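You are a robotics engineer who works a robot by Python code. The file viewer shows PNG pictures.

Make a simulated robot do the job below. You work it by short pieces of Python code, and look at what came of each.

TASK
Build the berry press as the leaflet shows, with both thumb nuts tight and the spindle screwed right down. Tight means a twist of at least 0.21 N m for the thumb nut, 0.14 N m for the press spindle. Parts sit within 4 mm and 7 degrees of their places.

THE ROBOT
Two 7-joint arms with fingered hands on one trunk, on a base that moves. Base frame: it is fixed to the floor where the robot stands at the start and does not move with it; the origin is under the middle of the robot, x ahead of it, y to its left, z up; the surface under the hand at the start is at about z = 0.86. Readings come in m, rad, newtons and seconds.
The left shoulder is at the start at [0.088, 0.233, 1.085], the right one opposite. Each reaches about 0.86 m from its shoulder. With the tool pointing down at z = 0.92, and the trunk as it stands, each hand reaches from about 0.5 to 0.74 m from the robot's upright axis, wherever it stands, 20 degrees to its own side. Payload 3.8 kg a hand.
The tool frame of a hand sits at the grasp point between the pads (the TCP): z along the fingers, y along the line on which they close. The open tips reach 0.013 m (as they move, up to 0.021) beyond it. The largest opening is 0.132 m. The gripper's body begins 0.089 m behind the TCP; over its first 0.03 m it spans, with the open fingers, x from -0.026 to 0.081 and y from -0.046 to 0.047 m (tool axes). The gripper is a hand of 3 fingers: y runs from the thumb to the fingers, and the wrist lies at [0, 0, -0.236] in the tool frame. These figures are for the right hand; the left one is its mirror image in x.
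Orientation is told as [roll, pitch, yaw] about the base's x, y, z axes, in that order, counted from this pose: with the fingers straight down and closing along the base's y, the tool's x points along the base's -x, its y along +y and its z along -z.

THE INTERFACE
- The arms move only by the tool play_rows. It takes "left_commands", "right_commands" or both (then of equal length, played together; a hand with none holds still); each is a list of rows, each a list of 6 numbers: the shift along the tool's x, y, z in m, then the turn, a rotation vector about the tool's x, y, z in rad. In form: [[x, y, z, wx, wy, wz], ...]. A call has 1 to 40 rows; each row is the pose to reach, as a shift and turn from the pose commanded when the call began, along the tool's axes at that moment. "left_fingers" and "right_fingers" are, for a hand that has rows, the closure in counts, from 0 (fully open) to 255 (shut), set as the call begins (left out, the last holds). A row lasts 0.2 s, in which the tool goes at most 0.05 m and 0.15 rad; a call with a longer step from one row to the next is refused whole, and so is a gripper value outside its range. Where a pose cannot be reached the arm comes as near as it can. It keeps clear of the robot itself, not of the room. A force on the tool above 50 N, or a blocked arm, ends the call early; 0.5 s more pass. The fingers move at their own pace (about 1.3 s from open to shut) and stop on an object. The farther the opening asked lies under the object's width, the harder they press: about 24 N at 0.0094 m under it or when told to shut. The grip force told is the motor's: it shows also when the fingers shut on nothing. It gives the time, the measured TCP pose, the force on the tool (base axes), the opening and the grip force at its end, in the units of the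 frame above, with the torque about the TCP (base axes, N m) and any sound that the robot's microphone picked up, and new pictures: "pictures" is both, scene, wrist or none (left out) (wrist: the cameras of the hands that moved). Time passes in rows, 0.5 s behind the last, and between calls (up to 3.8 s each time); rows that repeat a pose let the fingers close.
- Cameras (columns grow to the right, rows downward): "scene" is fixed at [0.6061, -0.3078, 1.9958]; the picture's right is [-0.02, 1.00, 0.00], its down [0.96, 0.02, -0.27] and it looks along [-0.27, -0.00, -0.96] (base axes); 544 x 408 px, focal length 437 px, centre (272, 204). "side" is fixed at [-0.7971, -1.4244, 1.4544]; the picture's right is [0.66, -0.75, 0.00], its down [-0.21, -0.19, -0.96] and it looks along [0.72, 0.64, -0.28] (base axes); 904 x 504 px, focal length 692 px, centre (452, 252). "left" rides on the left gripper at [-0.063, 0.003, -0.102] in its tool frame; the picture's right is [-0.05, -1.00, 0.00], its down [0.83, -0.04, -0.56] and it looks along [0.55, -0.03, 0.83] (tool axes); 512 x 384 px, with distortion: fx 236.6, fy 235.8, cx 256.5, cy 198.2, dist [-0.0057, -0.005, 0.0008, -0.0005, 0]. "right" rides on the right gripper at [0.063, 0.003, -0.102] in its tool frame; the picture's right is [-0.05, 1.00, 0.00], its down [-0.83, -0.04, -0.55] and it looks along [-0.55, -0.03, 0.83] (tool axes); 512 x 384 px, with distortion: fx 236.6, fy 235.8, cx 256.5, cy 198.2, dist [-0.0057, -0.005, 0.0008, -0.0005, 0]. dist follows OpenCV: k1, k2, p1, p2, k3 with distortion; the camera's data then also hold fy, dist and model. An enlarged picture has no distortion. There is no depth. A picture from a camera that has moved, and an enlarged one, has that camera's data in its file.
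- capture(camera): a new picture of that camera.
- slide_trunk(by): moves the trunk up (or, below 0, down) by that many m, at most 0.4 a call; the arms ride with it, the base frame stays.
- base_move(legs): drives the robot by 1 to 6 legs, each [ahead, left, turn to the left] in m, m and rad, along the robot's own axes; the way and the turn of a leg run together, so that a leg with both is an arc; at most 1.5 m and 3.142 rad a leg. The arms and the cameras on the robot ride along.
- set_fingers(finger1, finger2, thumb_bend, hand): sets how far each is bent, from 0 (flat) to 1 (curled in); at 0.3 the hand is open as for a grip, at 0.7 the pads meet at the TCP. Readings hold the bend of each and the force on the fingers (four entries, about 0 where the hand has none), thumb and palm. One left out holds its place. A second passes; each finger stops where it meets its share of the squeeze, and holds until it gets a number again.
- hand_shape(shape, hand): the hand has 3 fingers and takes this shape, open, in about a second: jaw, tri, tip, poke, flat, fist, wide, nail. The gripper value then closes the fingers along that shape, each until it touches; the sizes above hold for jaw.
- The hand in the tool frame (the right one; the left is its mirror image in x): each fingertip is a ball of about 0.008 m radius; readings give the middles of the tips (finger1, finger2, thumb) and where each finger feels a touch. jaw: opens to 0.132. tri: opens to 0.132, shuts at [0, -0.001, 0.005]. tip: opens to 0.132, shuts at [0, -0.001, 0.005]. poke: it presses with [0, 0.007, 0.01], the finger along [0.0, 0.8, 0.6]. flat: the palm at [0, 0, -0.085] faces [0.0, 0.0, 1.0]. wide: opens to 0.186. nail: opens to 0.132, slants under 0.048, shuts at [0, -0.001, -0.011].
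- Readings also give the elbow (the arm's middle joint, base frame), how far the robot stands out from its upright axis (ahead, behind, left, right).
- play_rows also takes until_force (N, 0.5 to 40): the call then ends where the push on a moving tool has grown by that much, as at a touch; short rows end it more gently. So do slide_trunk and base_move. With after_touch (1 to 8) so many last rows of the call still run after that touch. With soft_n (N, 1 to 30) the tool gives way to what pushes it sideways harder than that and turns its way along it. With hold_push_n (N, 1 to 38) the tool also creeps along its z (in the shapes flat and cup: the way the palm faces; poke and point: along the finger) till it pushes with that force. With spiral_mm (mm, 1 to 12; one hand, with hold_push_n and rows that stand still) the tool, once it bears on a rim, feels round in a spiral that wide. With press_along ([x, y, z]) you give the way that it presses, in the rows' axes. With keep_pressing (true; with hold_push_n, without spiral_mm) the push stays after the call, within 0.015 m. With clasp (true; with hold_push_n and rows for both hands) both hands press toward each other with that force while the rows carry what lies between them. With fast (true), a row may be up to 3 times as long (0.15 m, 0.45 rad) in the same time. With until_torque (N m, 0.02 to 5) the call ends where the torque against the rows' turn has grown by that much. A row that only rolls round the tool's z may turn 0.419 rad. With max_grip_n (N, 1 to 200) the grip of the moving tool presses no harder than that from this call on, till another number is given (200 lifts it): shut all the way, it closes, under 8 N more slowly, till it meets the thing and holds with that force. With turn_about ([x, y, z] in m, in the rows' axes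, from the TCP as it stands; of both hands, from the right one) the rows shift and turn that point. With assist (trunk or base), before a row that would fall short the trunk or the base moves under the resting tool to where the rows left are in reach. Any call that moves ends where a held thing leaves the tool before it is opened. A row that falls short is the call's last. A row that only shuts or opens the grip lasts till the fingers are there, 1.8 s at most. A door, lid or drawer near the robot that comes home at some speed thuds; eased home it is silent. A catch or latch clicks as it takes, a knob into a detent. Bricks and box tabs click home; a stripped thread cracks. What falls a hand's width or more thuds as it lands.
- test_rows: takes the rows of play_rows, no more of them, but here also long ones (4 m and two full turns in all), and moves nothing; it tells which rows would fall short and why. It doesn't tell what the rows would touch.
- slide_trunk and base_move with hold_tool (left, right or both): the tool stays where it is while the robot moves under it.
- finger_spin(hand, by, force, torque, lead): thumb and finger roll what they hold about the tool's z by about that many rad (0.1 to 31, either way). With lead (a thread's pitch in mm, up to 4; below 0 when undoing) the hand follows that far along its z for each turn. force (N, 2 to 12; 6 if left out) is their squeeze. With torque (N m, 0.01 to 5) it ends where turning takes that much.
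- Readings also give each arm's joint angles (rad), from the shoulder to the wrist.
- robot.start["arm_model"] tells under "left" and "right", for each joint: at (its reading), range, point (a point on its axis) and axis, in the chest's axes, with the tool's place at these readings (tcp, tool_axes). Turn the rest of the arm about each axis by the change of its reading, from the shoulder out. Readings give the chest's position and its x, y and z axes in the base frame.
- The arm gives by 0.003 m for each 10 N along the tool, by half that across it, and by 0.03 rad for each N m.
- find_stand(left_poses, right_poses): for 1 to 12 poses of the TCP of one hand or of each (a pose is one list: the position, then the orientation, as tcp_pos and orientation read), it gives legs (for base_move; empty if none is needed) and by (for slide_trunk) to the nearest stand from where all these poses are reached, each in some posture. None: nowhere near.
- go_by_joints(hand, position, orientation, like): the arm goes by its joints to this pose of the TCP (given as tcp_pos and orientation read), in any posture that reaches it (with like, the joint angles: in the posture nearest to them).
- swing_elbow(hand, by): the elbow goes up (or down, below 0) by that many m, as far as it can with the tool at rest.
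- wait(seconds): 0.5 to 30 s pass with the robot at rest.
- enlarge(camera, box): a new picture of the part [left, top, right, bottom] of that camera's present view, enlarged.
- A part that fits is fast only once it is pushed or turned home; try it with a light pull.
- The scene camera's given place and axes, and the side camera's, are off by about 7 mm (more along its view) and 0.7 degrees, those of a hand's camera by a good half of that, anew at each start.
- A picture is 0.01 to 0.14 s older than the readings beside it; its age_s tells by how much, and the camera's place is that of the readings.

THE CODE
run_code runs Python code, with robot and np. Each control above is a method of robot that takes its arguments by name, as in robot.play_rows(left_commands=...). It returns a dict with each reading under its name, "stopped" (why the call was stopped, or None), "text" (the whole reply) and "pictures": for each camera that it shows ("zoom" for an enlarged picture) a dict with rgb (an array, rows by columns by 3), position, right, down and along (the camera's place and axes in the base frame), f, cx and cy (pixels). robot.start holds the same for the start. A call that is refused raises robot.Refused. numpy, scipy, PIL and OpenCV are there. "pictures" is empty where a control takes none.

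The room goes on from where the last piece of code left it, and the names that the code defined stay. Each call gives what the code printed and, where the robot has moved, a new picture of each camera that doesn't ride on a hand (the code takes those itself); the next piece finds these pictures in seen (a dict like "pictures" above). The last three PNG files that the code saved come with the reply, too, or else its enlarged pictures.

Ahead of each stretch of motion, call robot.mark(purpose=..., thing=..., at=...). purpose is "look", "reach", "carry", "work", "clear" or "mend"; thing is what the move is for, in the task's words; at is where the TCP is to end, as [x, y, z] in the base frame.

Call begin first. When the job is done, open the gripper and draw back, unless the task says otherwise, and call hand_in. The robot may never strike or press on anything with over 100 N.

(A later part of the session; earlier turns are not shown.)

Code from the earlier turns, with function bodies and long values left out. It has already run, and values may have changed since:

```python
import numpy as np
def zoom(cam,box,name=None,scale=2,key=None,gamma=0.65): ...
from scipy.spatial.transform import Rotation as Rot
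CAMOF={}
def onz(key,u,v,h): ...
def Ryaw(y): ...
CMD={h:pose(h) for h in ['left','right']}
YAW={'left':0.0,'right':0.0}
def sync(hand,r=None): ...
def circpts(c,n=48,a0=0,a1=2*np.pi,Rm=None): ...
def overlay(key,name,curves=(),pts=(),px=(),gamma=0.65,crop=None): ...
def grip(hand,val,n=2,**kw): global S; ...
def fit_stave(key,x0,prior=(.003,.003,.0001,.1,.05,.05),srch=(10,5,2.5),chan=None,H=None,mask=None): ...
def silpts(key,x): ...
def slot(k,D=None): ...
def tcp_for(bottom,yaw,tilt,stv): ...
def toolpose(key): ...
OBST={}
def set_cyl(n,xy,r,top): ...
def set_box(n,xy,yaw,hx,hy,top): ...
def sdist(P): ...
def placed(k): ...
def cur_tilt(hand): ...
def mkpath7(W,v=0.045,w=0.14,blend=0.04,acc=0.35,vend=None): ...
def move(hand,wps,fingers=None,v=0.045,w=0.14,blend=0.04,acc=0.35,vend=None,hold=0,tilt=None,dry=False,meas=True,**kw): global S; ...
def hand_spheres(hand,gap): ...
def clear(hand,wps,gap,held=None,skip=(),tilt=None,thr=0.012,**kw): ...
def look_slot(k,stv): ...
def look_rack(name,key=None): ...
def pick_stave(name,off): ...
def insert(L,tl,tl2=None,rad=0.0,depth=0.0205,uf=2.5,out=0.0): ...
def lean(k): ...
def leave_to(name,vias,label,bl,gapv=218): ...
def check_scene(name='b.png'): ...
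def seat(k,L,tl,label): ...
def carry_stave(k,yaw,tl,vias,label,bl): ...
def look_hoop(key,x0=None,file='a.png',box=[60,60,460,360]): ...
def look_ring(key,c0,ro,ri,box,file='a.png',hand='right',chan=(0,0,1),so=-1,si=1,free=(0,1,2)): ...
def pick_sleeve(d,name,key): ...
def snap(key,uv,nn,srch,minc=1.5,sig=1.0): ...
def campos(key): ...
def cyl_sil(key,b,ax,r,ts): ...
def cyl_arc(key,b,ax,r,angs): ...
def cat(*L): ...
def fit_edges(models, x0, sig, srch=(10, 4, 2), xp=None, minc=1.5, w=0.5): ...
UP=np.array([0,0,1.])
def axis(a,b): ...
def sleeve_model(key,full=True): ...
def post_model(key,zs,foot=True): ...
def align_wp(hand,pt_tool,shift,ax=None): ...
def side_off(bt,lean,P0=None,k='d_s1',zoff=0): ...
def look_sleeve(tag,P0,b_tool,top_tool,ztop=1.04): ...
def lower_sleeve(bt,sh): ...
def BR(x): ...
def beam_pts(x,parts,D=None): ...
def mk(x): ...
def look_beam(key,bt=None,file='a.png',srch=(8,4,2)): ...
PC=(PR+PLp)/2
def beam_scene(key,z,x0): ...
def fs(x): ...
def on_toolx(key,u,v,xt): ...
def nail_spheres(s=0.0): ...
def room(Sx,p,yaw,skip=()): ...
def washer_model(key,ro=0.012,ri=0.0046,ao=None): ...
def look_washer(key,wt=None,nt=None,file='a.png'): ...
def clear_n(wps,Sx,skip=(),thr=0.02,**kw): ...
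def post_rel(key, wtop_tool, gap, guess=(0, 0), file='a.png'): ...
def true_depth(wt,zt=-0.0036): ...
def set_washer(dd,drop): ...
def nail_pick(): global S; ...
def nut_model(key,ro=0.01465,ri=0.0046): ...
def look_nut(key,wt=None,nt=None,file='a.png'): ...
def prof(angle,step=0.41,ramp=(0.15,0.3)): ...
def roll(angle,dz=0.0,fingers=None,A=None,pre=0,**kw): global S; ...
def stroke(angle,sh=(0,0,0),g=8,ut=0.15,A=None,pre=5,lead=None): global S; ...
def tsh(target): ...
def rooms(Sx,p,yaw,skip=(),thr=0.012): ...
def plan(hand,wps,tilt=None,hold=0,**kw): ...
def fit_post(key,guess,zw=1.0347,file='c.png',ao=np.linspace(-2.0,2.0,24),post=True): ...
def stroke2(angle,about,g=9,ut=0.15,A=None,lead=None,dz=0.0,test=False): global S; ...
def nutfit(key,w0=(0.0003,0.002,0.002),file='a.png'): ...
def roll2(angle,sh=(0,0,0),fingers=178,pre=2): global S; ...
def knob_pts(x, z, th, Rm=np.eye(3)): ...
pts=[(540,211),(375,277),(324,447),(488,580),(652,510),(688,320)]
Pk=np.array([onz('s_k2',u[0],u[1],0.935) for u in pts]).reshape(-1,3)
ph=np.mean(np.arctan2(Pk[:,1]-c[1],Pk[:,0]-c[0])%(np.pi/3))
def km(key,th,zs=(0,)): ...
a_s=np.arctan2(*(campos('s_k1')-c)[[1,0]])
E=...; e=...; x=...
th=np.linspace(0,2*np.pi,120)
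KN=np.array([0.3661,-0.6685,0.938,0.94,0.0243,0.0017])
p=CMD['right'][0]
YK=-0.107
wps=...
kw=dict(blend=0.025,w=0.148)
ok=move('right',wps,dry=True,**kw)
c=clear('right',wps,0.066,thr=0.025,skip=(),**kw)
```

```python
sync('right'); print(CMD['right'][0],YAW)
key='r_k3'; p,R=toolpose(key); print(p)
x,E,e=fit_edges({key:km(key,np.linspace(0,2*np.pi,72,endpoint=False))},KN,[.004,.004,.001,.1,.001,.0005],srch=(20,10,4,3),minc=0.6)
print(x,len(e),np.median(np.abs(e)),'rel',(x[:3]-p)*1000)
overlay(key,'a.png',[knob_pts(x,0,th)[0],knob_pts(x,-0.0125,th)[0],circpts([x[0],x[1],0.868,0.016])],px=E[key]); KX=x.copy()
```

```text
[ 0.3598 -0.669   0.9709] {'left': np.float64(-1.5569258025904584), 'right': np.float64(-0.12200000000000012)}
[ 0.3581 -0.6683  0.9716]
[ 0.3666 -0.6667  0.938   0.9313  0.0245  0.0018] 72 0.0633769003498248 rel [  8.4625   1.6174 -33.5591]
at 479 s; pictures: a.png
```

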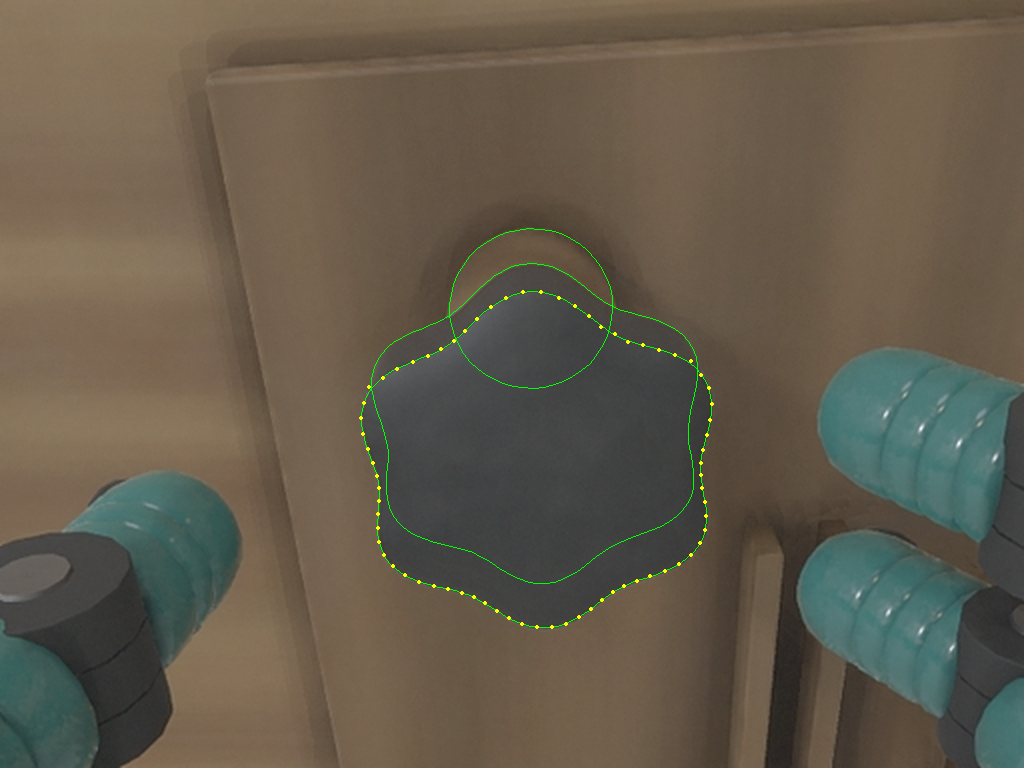

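```python
p=CMD['right'][0]; YK=KX[3]-np.pi/3
print(YK)
tg=[p[0]+0.0083,p[1]+0.0018,p[2]-0.0345,YK]
move('right',[[tg[0],tg[1],p[2]-0.014,YK],tg],blend=0.008,v=0.02)
def look_knob(key,x0,file='a.png',box=[166,95,346,265],ths=None,lean=False):
    zoom('right',box,file,2,key); p,R=toolpose(key)
    ths=np.linspace(0,2*np.pi,72,endpoint=False) if ths is None else ths
    def f(x):
        Rm=Rot.from_rotvec(np.cross(UP,axis(x[4],x[5]))).as_matrix()
        return knob_pts([*x[:4],0.0245,0.0018],0,ths,Rm)
    sl=0.03 if lean else 1e-4
    x,E,e=fit_edges({key:f},[*x0[:4],0,0],[.003,.003,.002,.1,sl,sl],srch=(16,8,4,3),minc=0.6)
    Rm=Rot.from_rotvec(np.cross(UP,axis(x[4],x[5]))).as_matrix(); xx=[*x[:4],0.0245,0.0018]
    overlay(key,file,[knob_pts(xx,0,th,Rm)[0],knob_pts(xx,-0.0125,th,Rm)[0]],px=E[key])
    w=R.T@(x[:3]-p); print('knob',x.round(4),len(e),np.median(np.abs(e)).round(2),'in tool mm',(w*1000).round(2)); return x,w
x,w=look_knob('r_k4',KX)
```

```text
-0.11589360532881332
 t 480.3 stop: None | pos [ 0.3681 -0.667   0.9367] rpy [-0.003, -0.004, -0.114] F [0.2, 0.6, -0.1] T [0.01, 0.0, -0.02] gap 0.0651 grip 0.0
   err mm [0.  0.2 0.3] mrad [-3. -4.  2.] q [1.709, 1.573, -1.728, 2.021, 1.709, -1.211, -0.785]
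knob [ 0.3679 -0.6675  0.9382  0.9308  0.      0.    ] 72 0.1 in tool mm [-0.48 -0.39 -0.46]
at 480 s; pictures: scene, side, a.png
```

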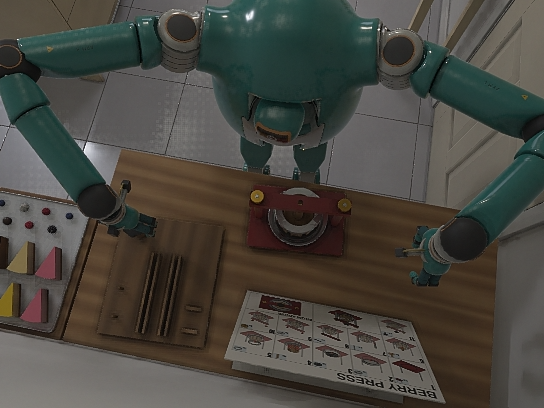

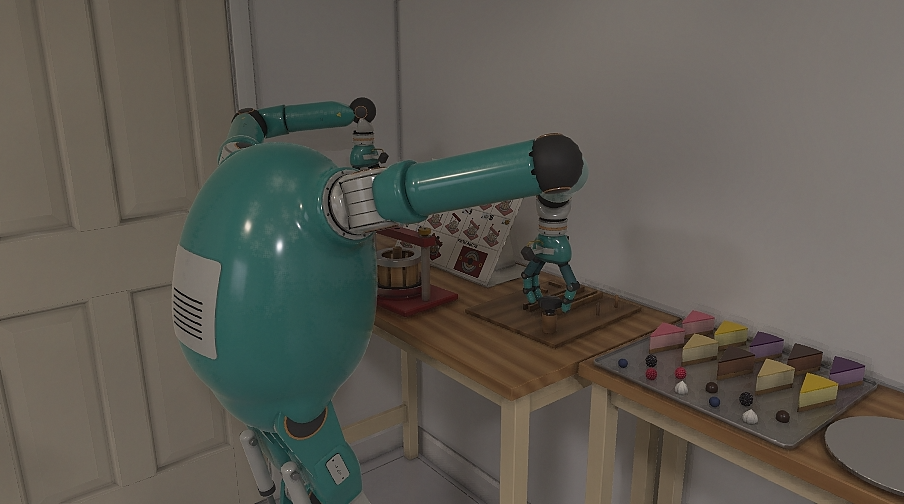

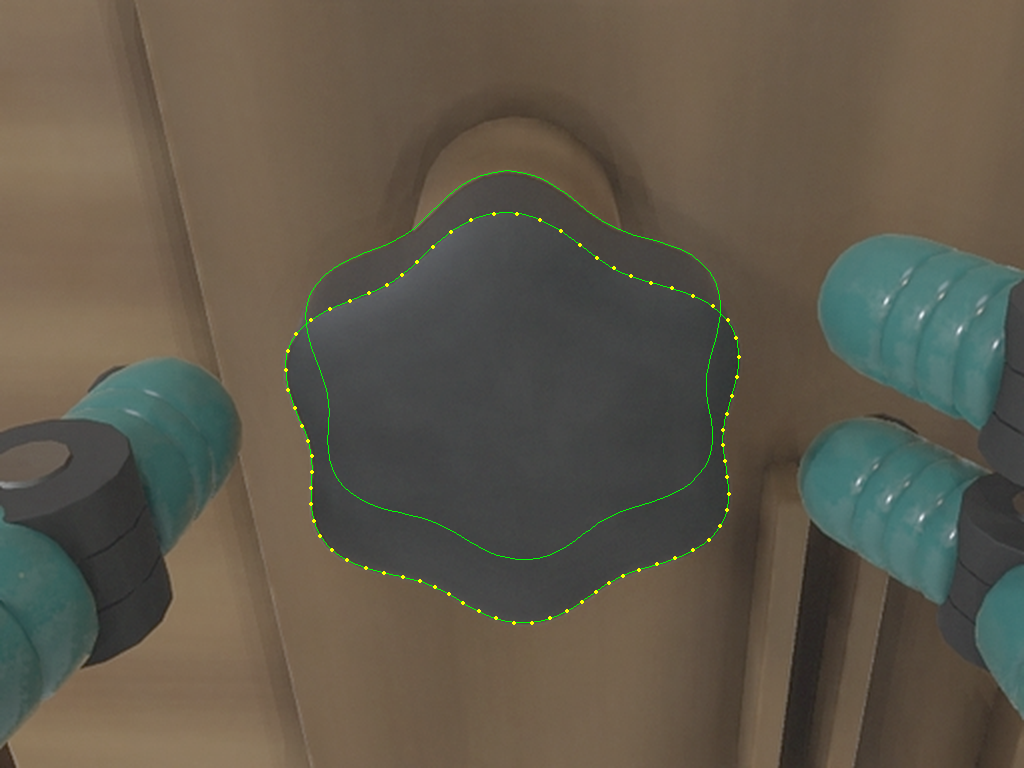

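```python
grip('right',255,6,max_grip_n=12)
thv=np.r_[np.linspace(-0.85,0.85,20),np.pi+np.linspace(-0.85,0.85,20)]+YK
xk,wk=look_knob('r_k5',x,ths=thv)
_=zoom('side',[525,285,575,340],'b.png',2,'d_k6')
```

```text
t 482.8 stop: None | pos [ 0.3678 -0.6673  0.9366] rpy [-0.003, -0.004, -0.114] F [-0.11, -0.64, -0.16] T [-0.05, 0.04, -0.02] gap 0.0416 grip 11.2
    right_touch : [[0.0087, 0.024, 0.0045], [-0.009, 0.0227, 0.0051], [0.0004, -0.0246, 0.004]]
   tips [[0.0121, 0.0293, 0.0049], [-0.0124, 0.0274, 0.005], [0.0007, -0.0299, 0.0039]] ff [5.4, 5.2, 0.0, 0.1, 11.3, 0.1] bend [0.57, 0.58, 0.57]
knob [ 0.367  -0.6636  0.9407  0.9311 -0.      0.    ] 29 0.16 in tool mm [ 0.49  3.66 -3.09]
at 483 s; pictures: scene, side, a.png, b.png
```

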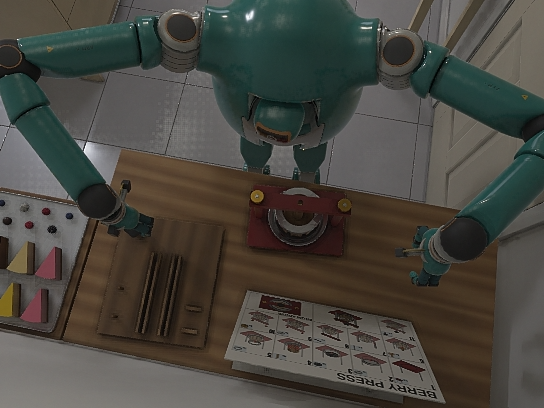

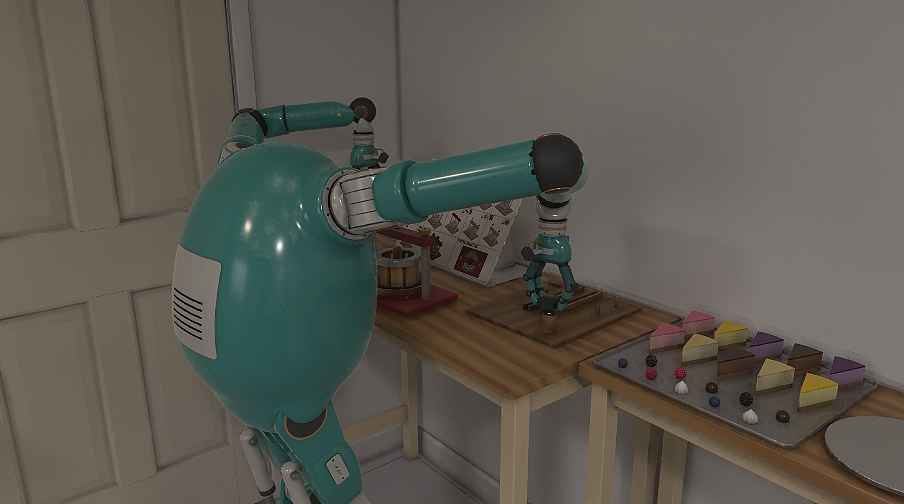

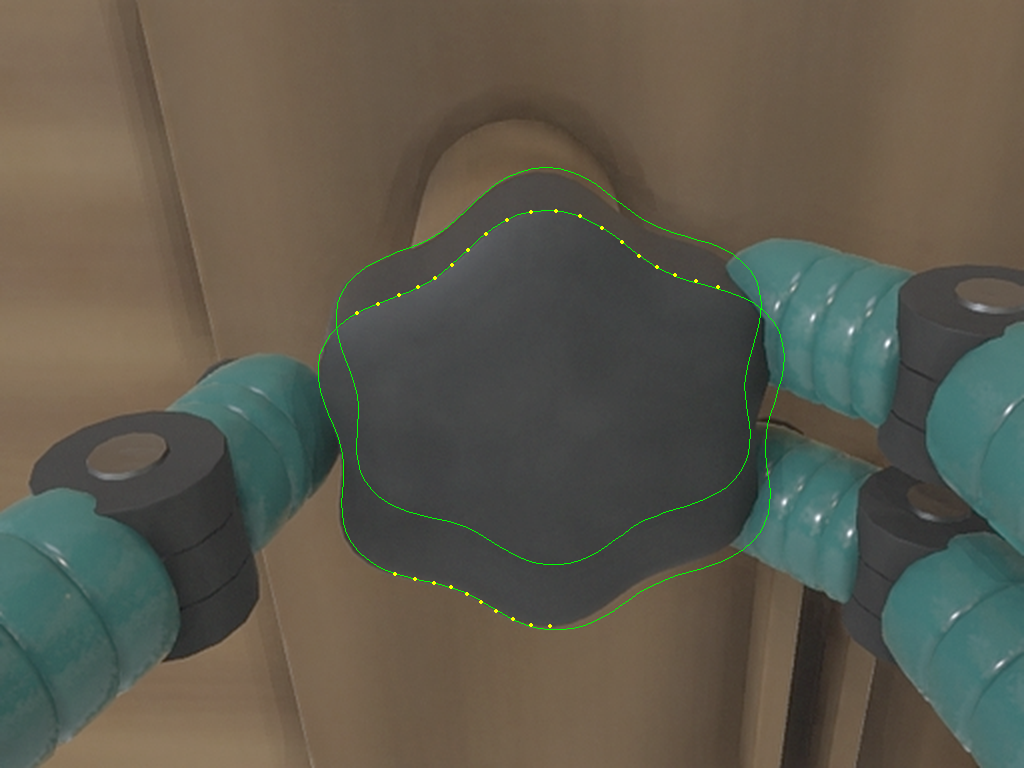

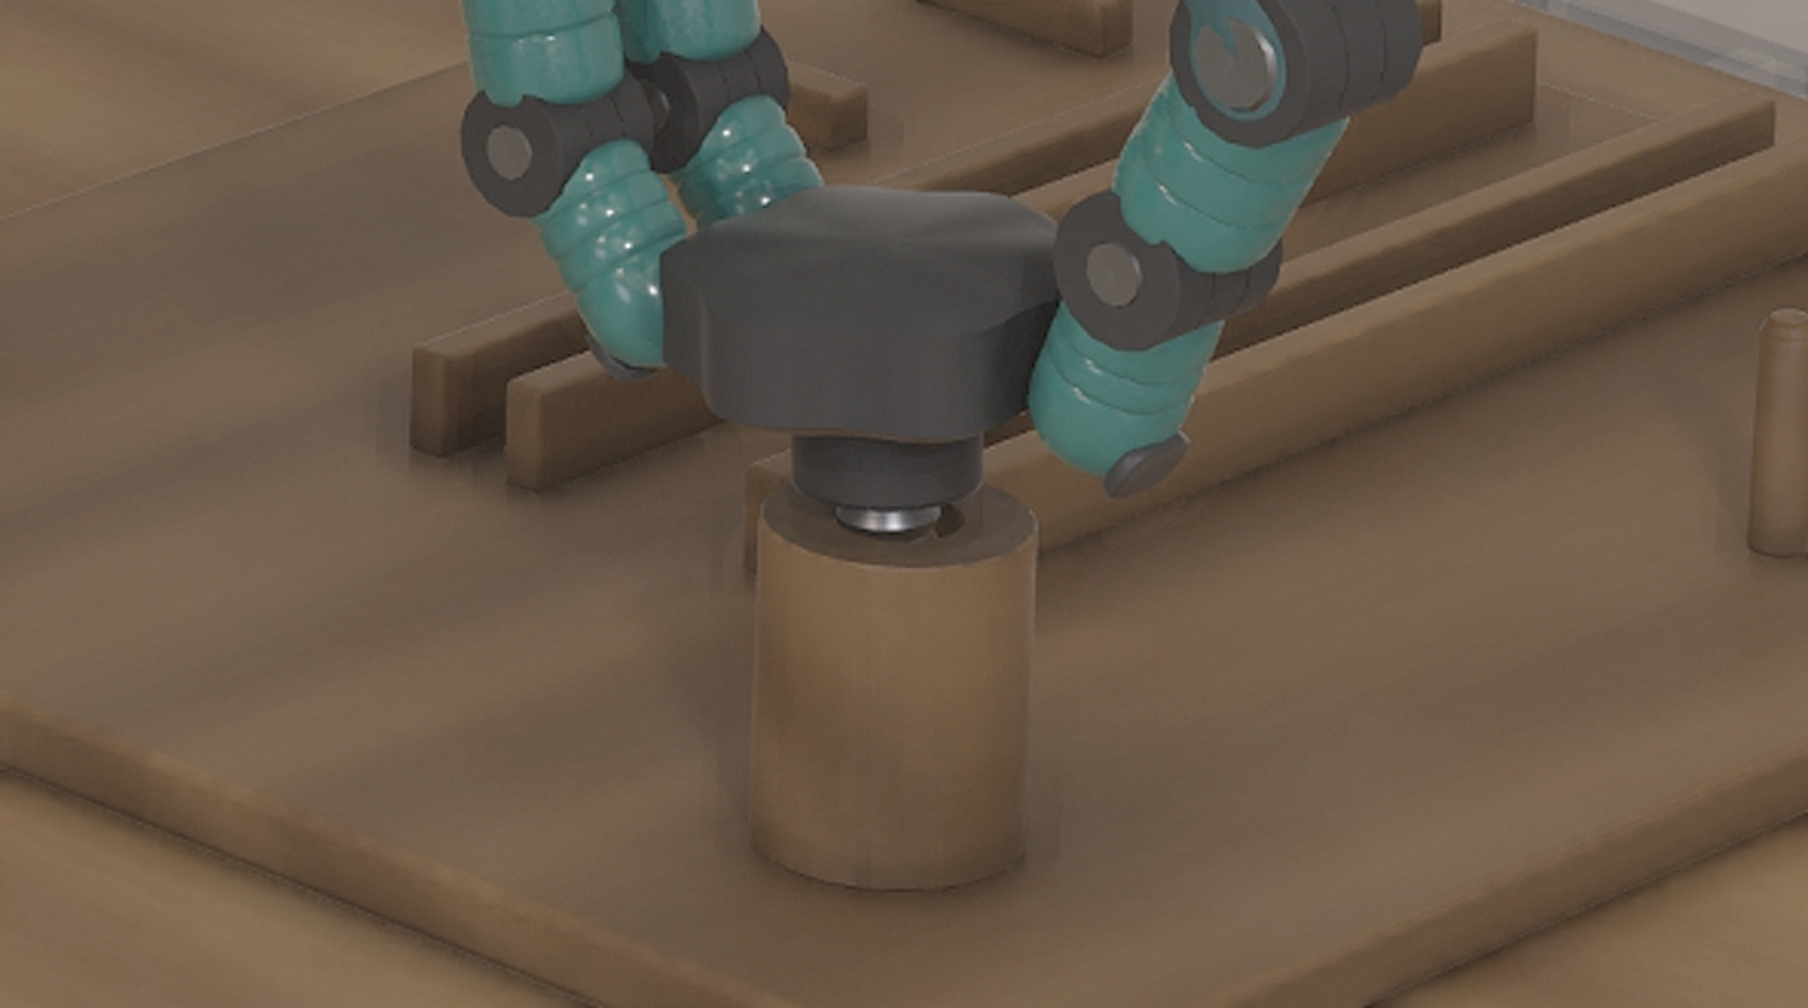

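```python
def kmodel(ths,zs=0.0):
    def f(x):
        Rm=Rot.from_rotvec(np.cross(UP,axis(x[4],x[5]))).as_matrix()
        return knob_pts([*x[:4],0.0245,0.0018],zs,ths,Rm)
    return f
def both(*fs): return lambda x:cat(*[f(x) for f in fs])
def fit_knob(key,x0,yaw,file='a.png'):
    t1=np.r_[np.linspace(-1.45,0.85,24),np.pi+np.linspace(-0.85,1.2,24)]+yaw
    t2=np.pi+np.linspace(-0.7,0.9,14)+yaw
    x,E,e=fit_edges({key:both(kmodel(t1),kmodel(t2,-0.0125))},x0,[.003,.003,.002,.1,.06,.06],srch=(12,6,3,3),minc=0.6)
    Rm=Rot.from_rotvec(np.cross(UP,axis(x[4],x[5]))).as_matrix(); xx=[*x[:4],0.0245,0.0018]
    overlay(key,file,[knob_pts(xx,0,th,Rm)[0],knob_pts(xx,-0.0125,th,Rm)[0],circpts([*(x[:3]-0.07*axis(x[4],x[5])),0.006],Rm=Rm)],px=E[key]); p,R=toolpose(key)
    w=R.T@(x[:3]-p); n=R.T@axis(x[4],x[5]); print('knob',x.round(4),len(e),np.median(np.abs(e)).round(2),'in tool mm',(w*1000).round(2),'axis in tool',n.round(4)); return x,w,n
x4,w4,n4=fit_knob('r_k4',[*x[:4],0,0],YK,'b.png')
x5,w5,n5=fit_knob('r_k5',[x[0],x[1]+0.003,x[2]+0.0005,x[3],0,0.04],YK)
```

```text
knob [ 0.3681 -0.6676  0.9378  0.93   -0.0074  0.0028] 62 0.1 in tool mm [-0.69 -0.43 -0.09] axis in tool [-0.0011 -0.0011 -1.    ]
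knob [ 0.3681 -0.6642  0.9382  0.9104 -0.0143  0.0625] 62 0.11 in tool mm [-0.56  3.23 -0.59] axis in tool [ 0.0126  0.0565 -0.9983]
at 483 s; pictures: b.png, a.png
```

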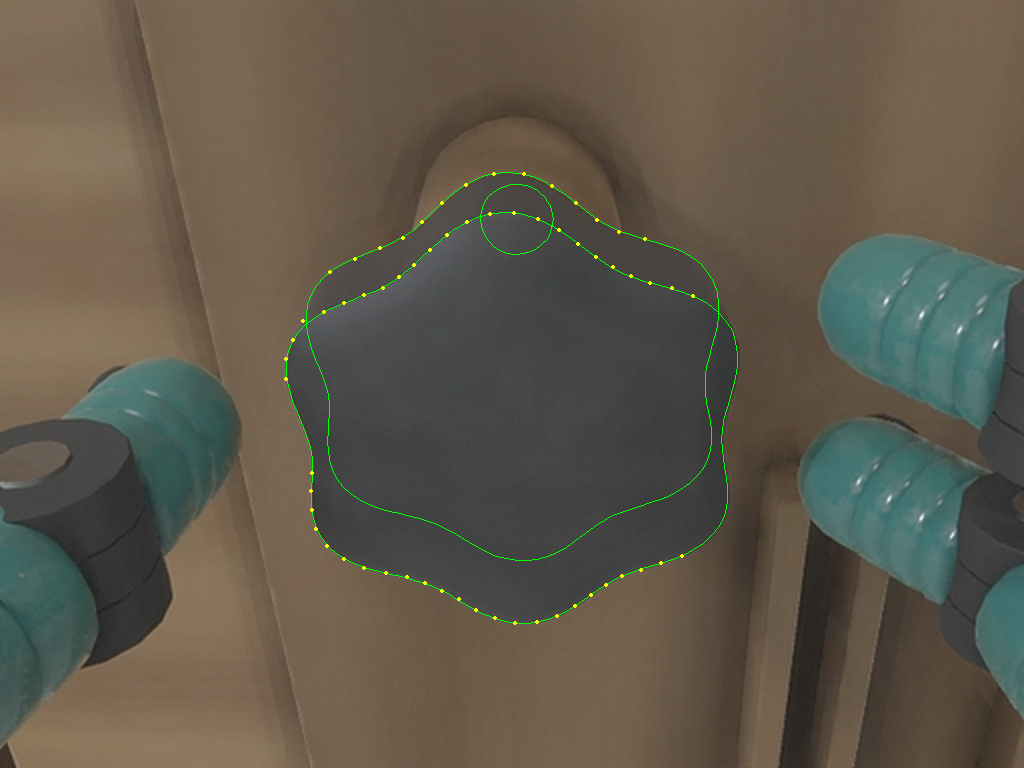

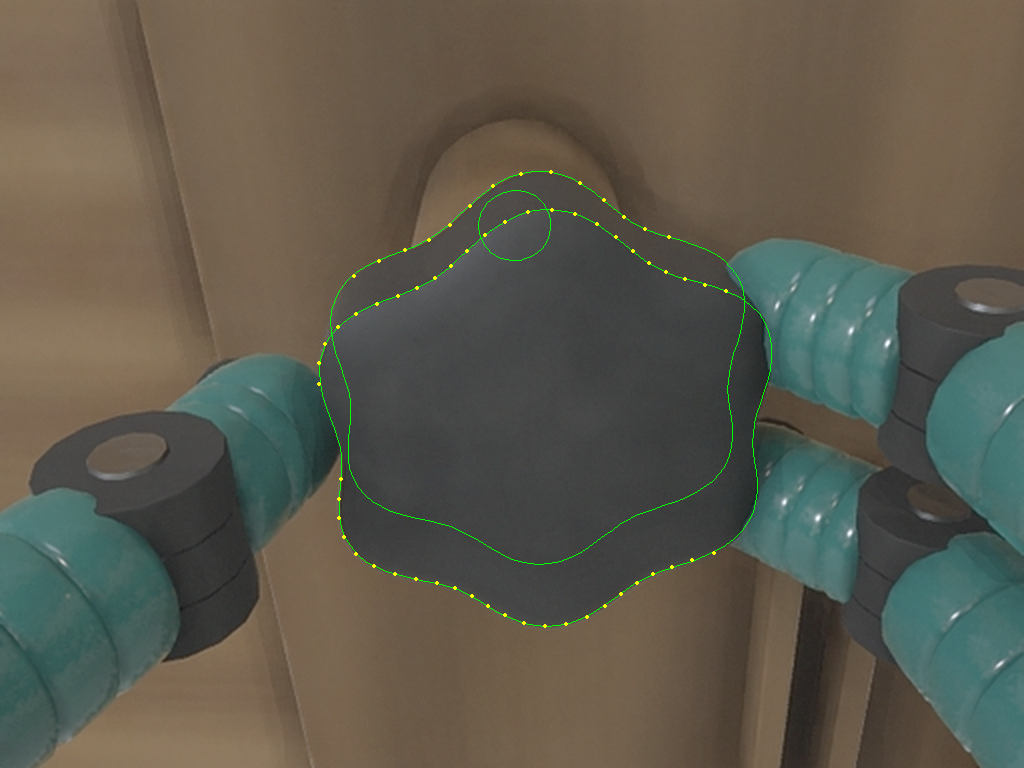

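```python
_=zoom('scene',[245,165,365,255],'b.png',2,'s_p9')
_=zoom('scene',[286,190,316,212],'a.png',2,'s_p10')
key='s_p10'
xh,E,e=fit_edges({key:lambda y:cyl_arc(key,np.array([y[0],y[1],1.032]),UP,y[2],np.linspace(0,2*np.pi,30,endpoint=False))},[*PC[:2],0.0067],[.003,.003,.001],srch=(30,10,4),minc=0.4)
print(xh,len(e),np.median(np.abs(e)),PC)
overlay(key,'a.png',[circpts([xh[0],xh[1],1.032,xh[2]])],px=E[key])
OBST.pop('knob',None); set_cyl('holder',KN[:2],0.016,0.9075)
HSP=np.array([[*(w5-n5*d),0.0065] for d in (0.03,0.04,0.05,0.064)]+[[w5[0]+0.018*np.cos(a),w5[1]+0.018*np.sin(a),0.005,0.009] for a in np.linspace(0,2*np.pi,8,endpoint=False)])
tl=np.cross(n5,[0,0,-1.0]); YS=2.55
Rh=Ryaw(YS)@Rot.from_rotvec(tl).as_matrix(); print(Rh@n5)
tg=np.array([PC[0],PC[1],0])-Rh@w5; p=CMD['right'][0]
wps=[[p[0],p[1],p[2]+0.075,YK,0,0,0],[0.385,-0.52,1.115,0.9,*(tl*0.5)],[0.37,-0.36,1.135,1.8,*tl],[tg[0],tg[1],1.122,YS,*tl]]
kw=dict(blend=0.03,w=0.148)
ok=move('right',wps,dry=True,**kw); c=clear('right',wps,0.045,held=HSP,thr=0.03,skip=('holder',),**kw)
_,out,_=plan('right',wps,**kw); print(np.array([o[0]-p for o in out[:6]]).round(4))
```

```text
[ 0.3231 -0.255   0.0069] 29 0.6580477188891718 [ 0.3238 -0.2551  1.0522]
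[-0. -0.  1.]
  test 22 every row is in reach
  clearance mm: {'beam': (20.3, 22), 'n1': (28.5, 17)} rows 22
[[0.     0.     0.0152]
 [0.     0.     0.0455]
 [0.0016 0.0138 0.0827]
 [0.0039 0.0344 0.0992]
 [0.0063 0.055  0.1137]
 [0.0087 0.0757 0.1282]]
at 483 s; pictures: scene, side, b.png, a.png
```

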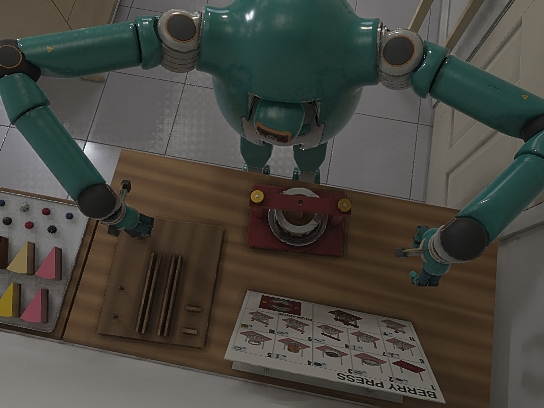

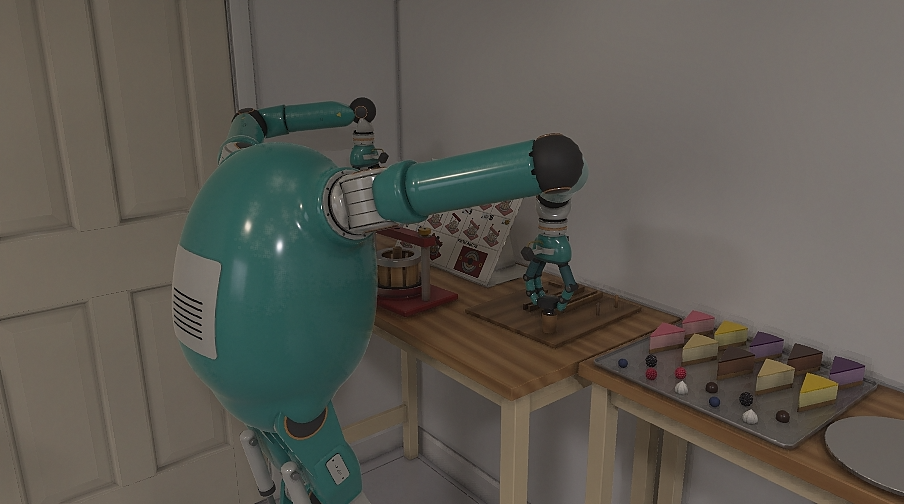

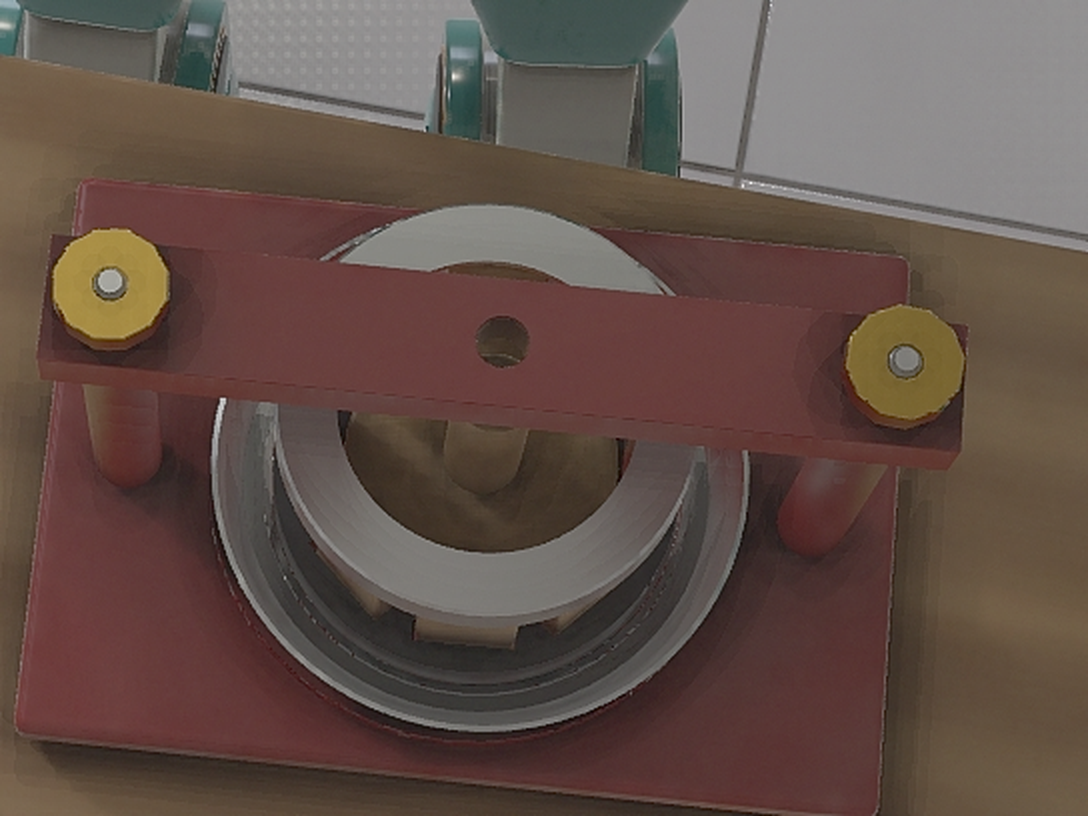

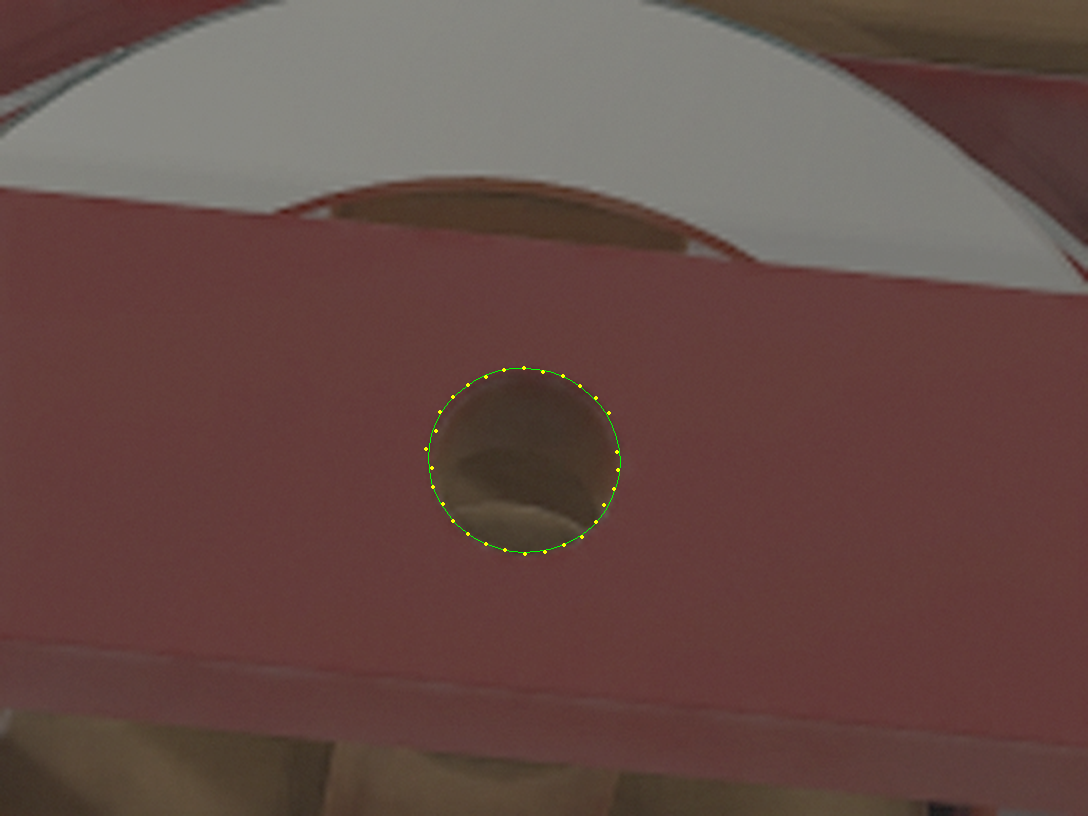

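```python
HOLE=np.array([0.3231,-0.2550,1.032])
tg=HOLE-Rh@w5; p=CMD['right'][0]
wps=[[p[0],p[1],p[2]+0.11,YK,0,0,0],[0.385,-0.52,1.12,0.9,*(tl*0.5)],[0.37,-0.36,1.135,1.8,*tl],[tg[0],tg[1],1.122,YS,*tl]]
kw=dict(blend=0.03,w=0.148,acc=0.2)
ok=move('right',wps,dry=True,**kw); c=clear('right',wps,0.045,held=HSP,thr=0.03,skip=('holder',),**kw)
_,out,_=plan('right',wps,**kw); print(np.array([o[0]-p for o in out[:6]]).round(4))
if ok and c>0.01:
    robot.mark(purpose='carry',thing='press spindle',at=[float(tg[0]),float(tg[1]),1.07])
    move('right',wps,**kw)
    _=zoom('right',[166,70,346,250],'a.png',2,'r_k7')
    _=zoom('side',[372,190,422,240],'b.png',2,'d_k7')
```

```text
test 25 every row is in reach
  clearance mm: {'beam': (20.3, 25), 'n1': (28.3, 19)} rows 25
[[0.     0.     0.0086]
 [0.     0.     0.0258]
 [0.     0.     0.0517]
 [0.     0.0003 0.0861]
 [0.002  0.0171 0.1173]
 [0.0043 0.0377 0.1288]]
 t 488.1 stop: None | pos [ 0.3235 -0.2521  1.1217] rpy [0.06, 0.019, 2.548] F [0.5, -0.6, -1.5] T [-0.03, 0.03, 0.01] gap 0.0415 grip 12.1
    right_touch : [[0.0096, 0.0242, 0.0052], [-0.0097, 0.0228, 0.0049], [0.0025, -0.0244, 0.0038]]
   err mm [-1.9  0.6 -0.3] mrad [-7. -3. -2.] q [2.103, 0.517, -1.239, 1.702, 2.012, -1.667, -2.525]
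at 488 s; pictures: scene, side, a.png, b.png
```

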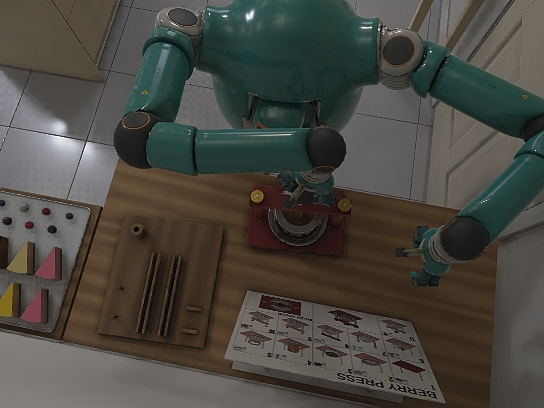

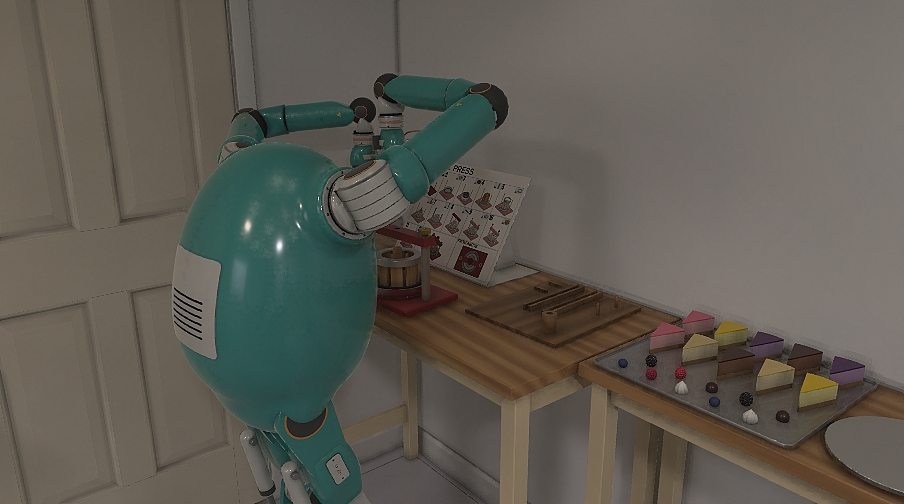

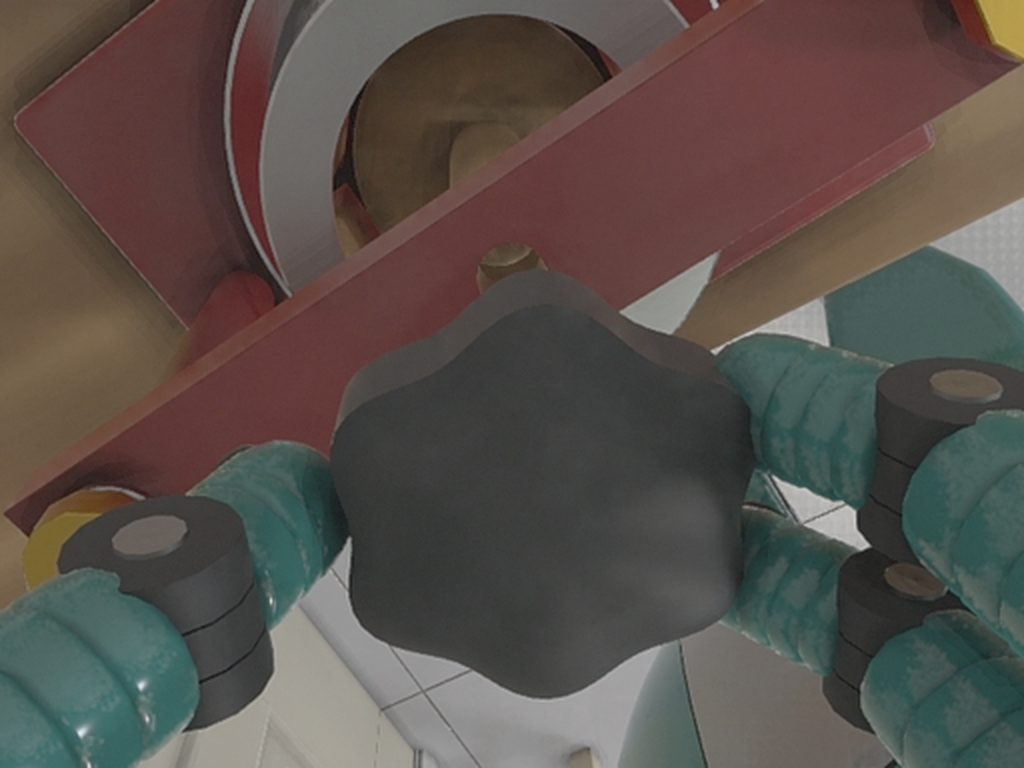

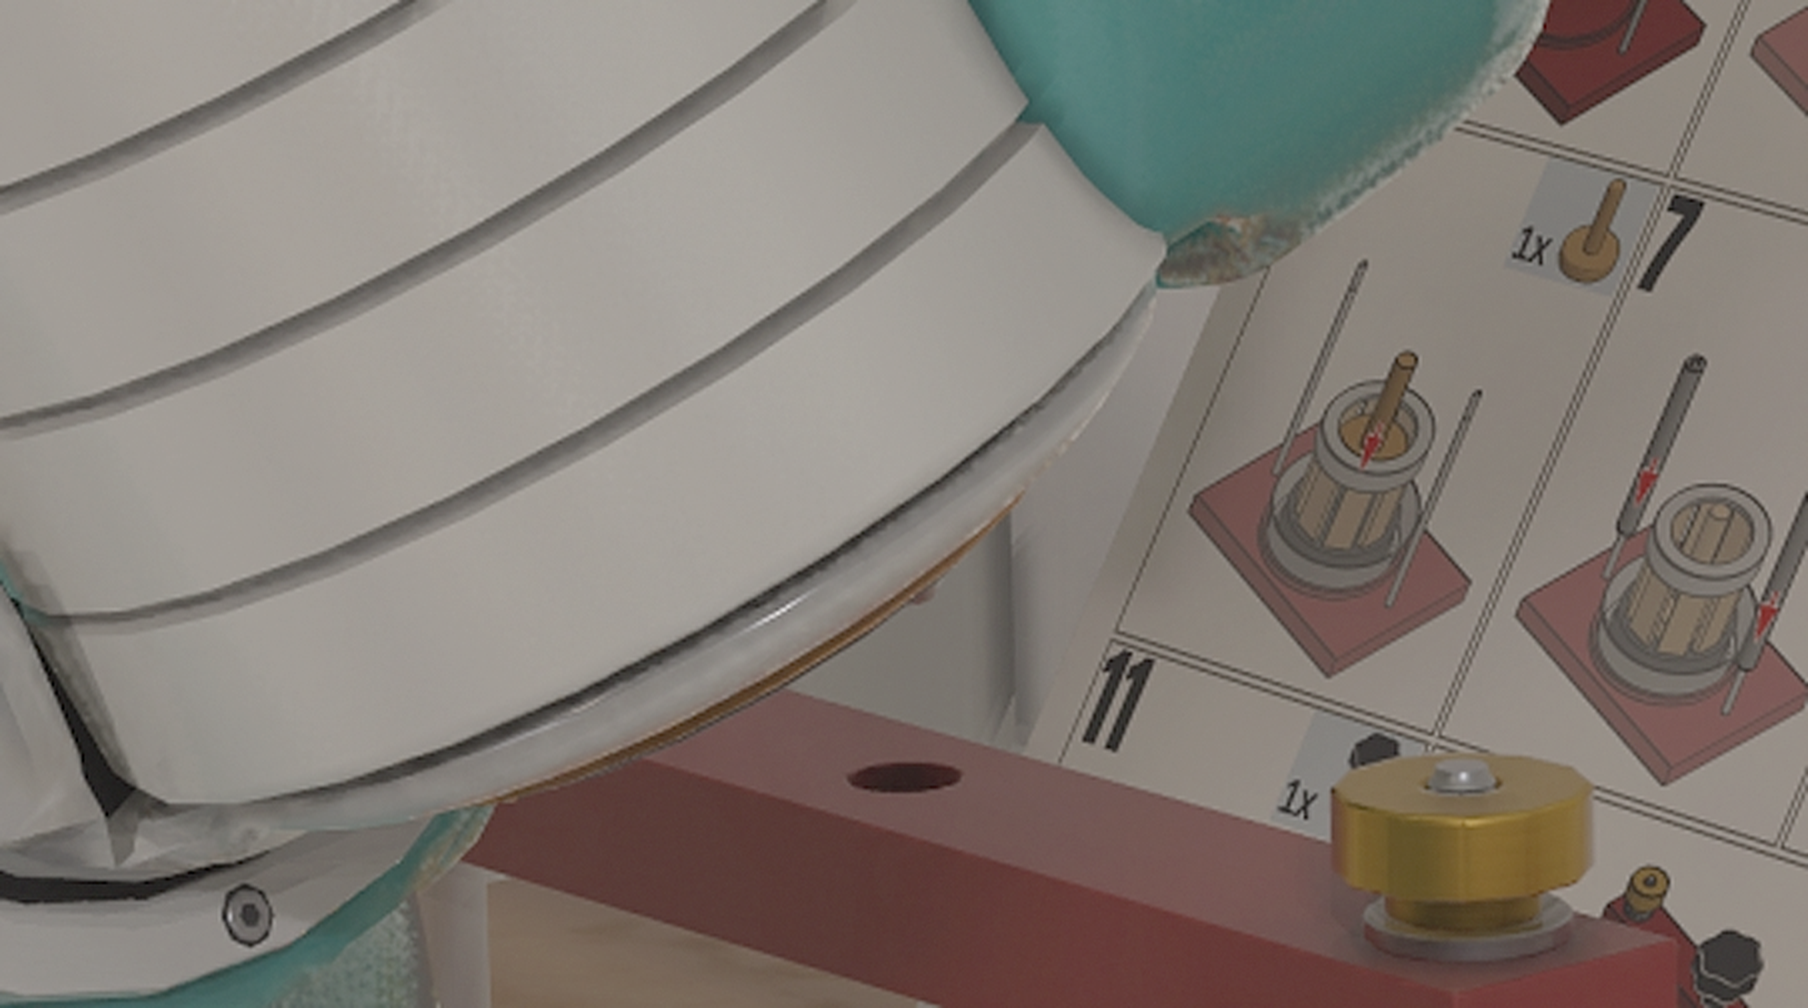

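```python
def refit_knob(key,w,n,file='a.png',ph_off=None):
    p,R=toolpose(key); yaw=YAW['right']; a=R@n
    ph=(x5[3]-YK)+yaw if ph_off is None else ph_off+yaw
    return fit_knob(key,[*(p+R@w),ph,a[0]/a[2],a[1]/a[2]],yaw,file)
x7,w7,n7=refit_knob('r_k7',w5,n5)
_=zoom('right',[235,115,280,155],'c.png',2,'r_k8'); key='r_k8'
xh,E,e=fit_edges({key:lambda y:cyl_arc(key,np.array([y[0],y[1],1.032]),UP,0.0068,np.linspace(-1.75,0.85,20)*sg)},HOLE[:2],[.003,.003],srch=(60,20,6),minc=0.4) if (sg:=1) else None
overlay(key,'c.png',[circpts([xh[0],xh[1],1.032,0.0068])],px=E[key])
ax=axis(x7[4],x7[5]); tip=x7[:3]-0.070*ax
print('hole',xh,len(e),np.median(np.abs(e)),'tip',tip,'hole-tip mm',(xh-tip[:2])*1000, toolpose(key)[0])
```

```text
knob [ 0.3212 -0.2537  1.1229  3.5687  0.0063  0.0006] 62 0.1 in tool mm [-0.49  3.22 -0.59] axis in tool [ 0.0184  0.0536 -0.9984]
hole [ 0.3217 -0.2549] 20 0.28440081583123034 tip [ 0.3208 -0.2537  1.0529] hole-tip mm [ 0.9237 -1.1245] [ 0.3234 -0.2513  1.1221]
at 488 s; pictures: a.png, c.png
```

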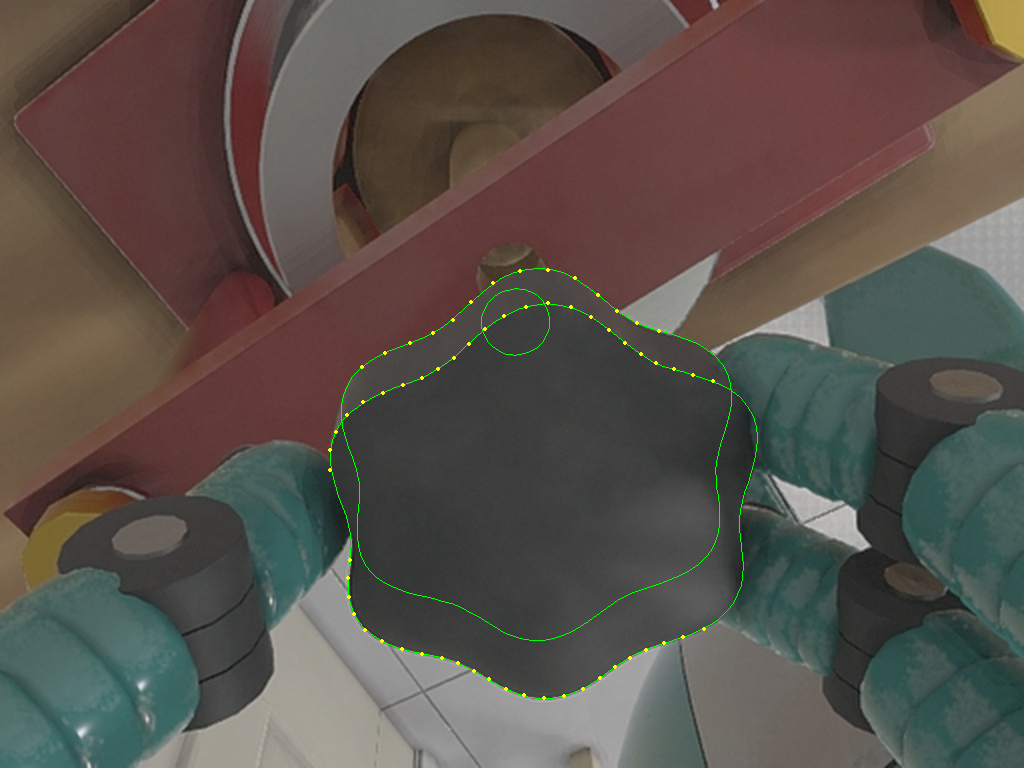

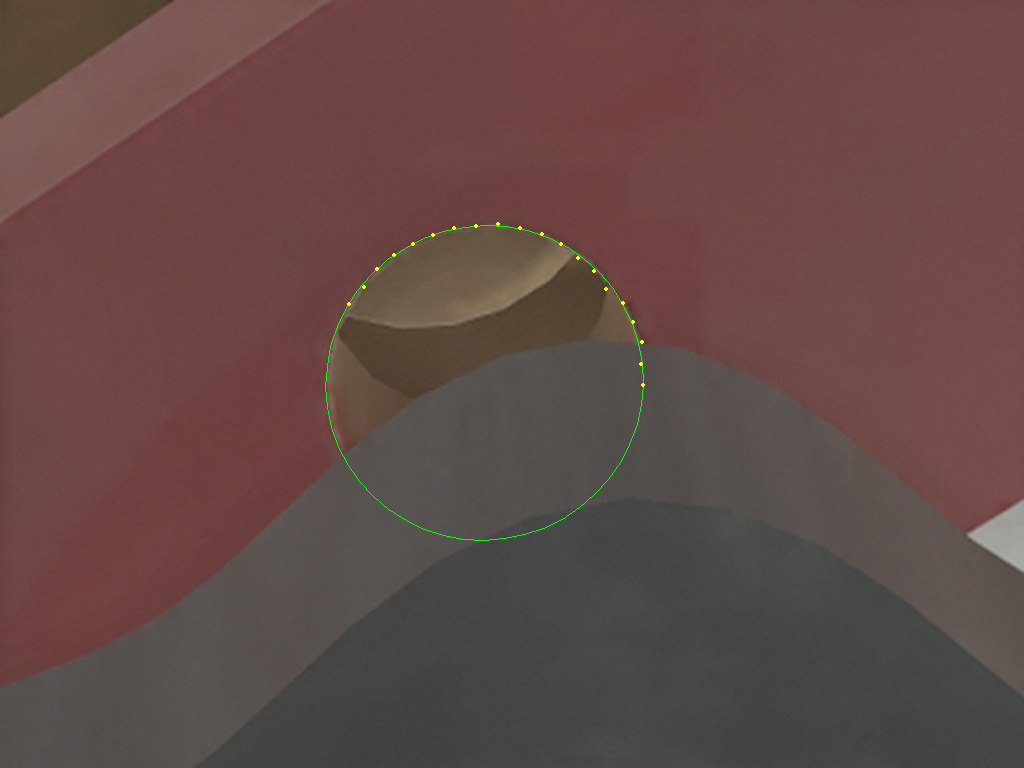

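```python
p=CMD['right'][0]; tl=cur_tilt('right'); print(tl)
move('right',[[p[0]+0.0009,p[1]-0.0011,p[2]-0.017,YS,*tl]],v=0.02)
_=zoom('right',[166,70,346,250],'a.png',2,'r_k9')
x9,w9,n9=refit_knob('r_k9',w7,n7)
_=zoom('side',[385,213,410,235],'b.png',2,'d_k9')
_=zoom('right',[235,120,280,160],'c.png',2,'r_k10')
ax=axis(x9[4],x9[5]); tip=x9[:3]-0.070*ax; print('tip',tip)
overlay('r_k10','c.png',[circpts([tip[0],tip[1],1.032,0.0068])])
```

```text
[-0.0566  0.0132 -0.    ]
 t 489.0 stop: None | pos [ 0.3256 -0.2532  1.1037] rpy [0.059, 0.018, 2.545] F [0.0, 0.5, -1.1] T [0.01, -0.01, 0.04] gap 0.0415 grip 11.8
    right_touch : [[0.0088, 0.0243, 0.0052], [-0.009, 0.0228, 0.0047], [0.003, -0.0232, 0.0043]]
   err mm [-0.3  0.4 -1.1] mrad [-5. -3. -5.] q [2.073, 0.513, -1.255, 1.728, 1.981, -1.642, -2.512]
knob [ 0.3229 -0.2552  1.106   3.5661  0.0059  0.0005] 62 0.1 in tool mm [-0.46  3.22 -0.64] axis in tool [ 0.0168  0.0532 -0.9984]
tip [ 0.3225 -0.2552  1.036 ]
at 489 s; pictures: scene, side, a.png, b.png, c.png
```

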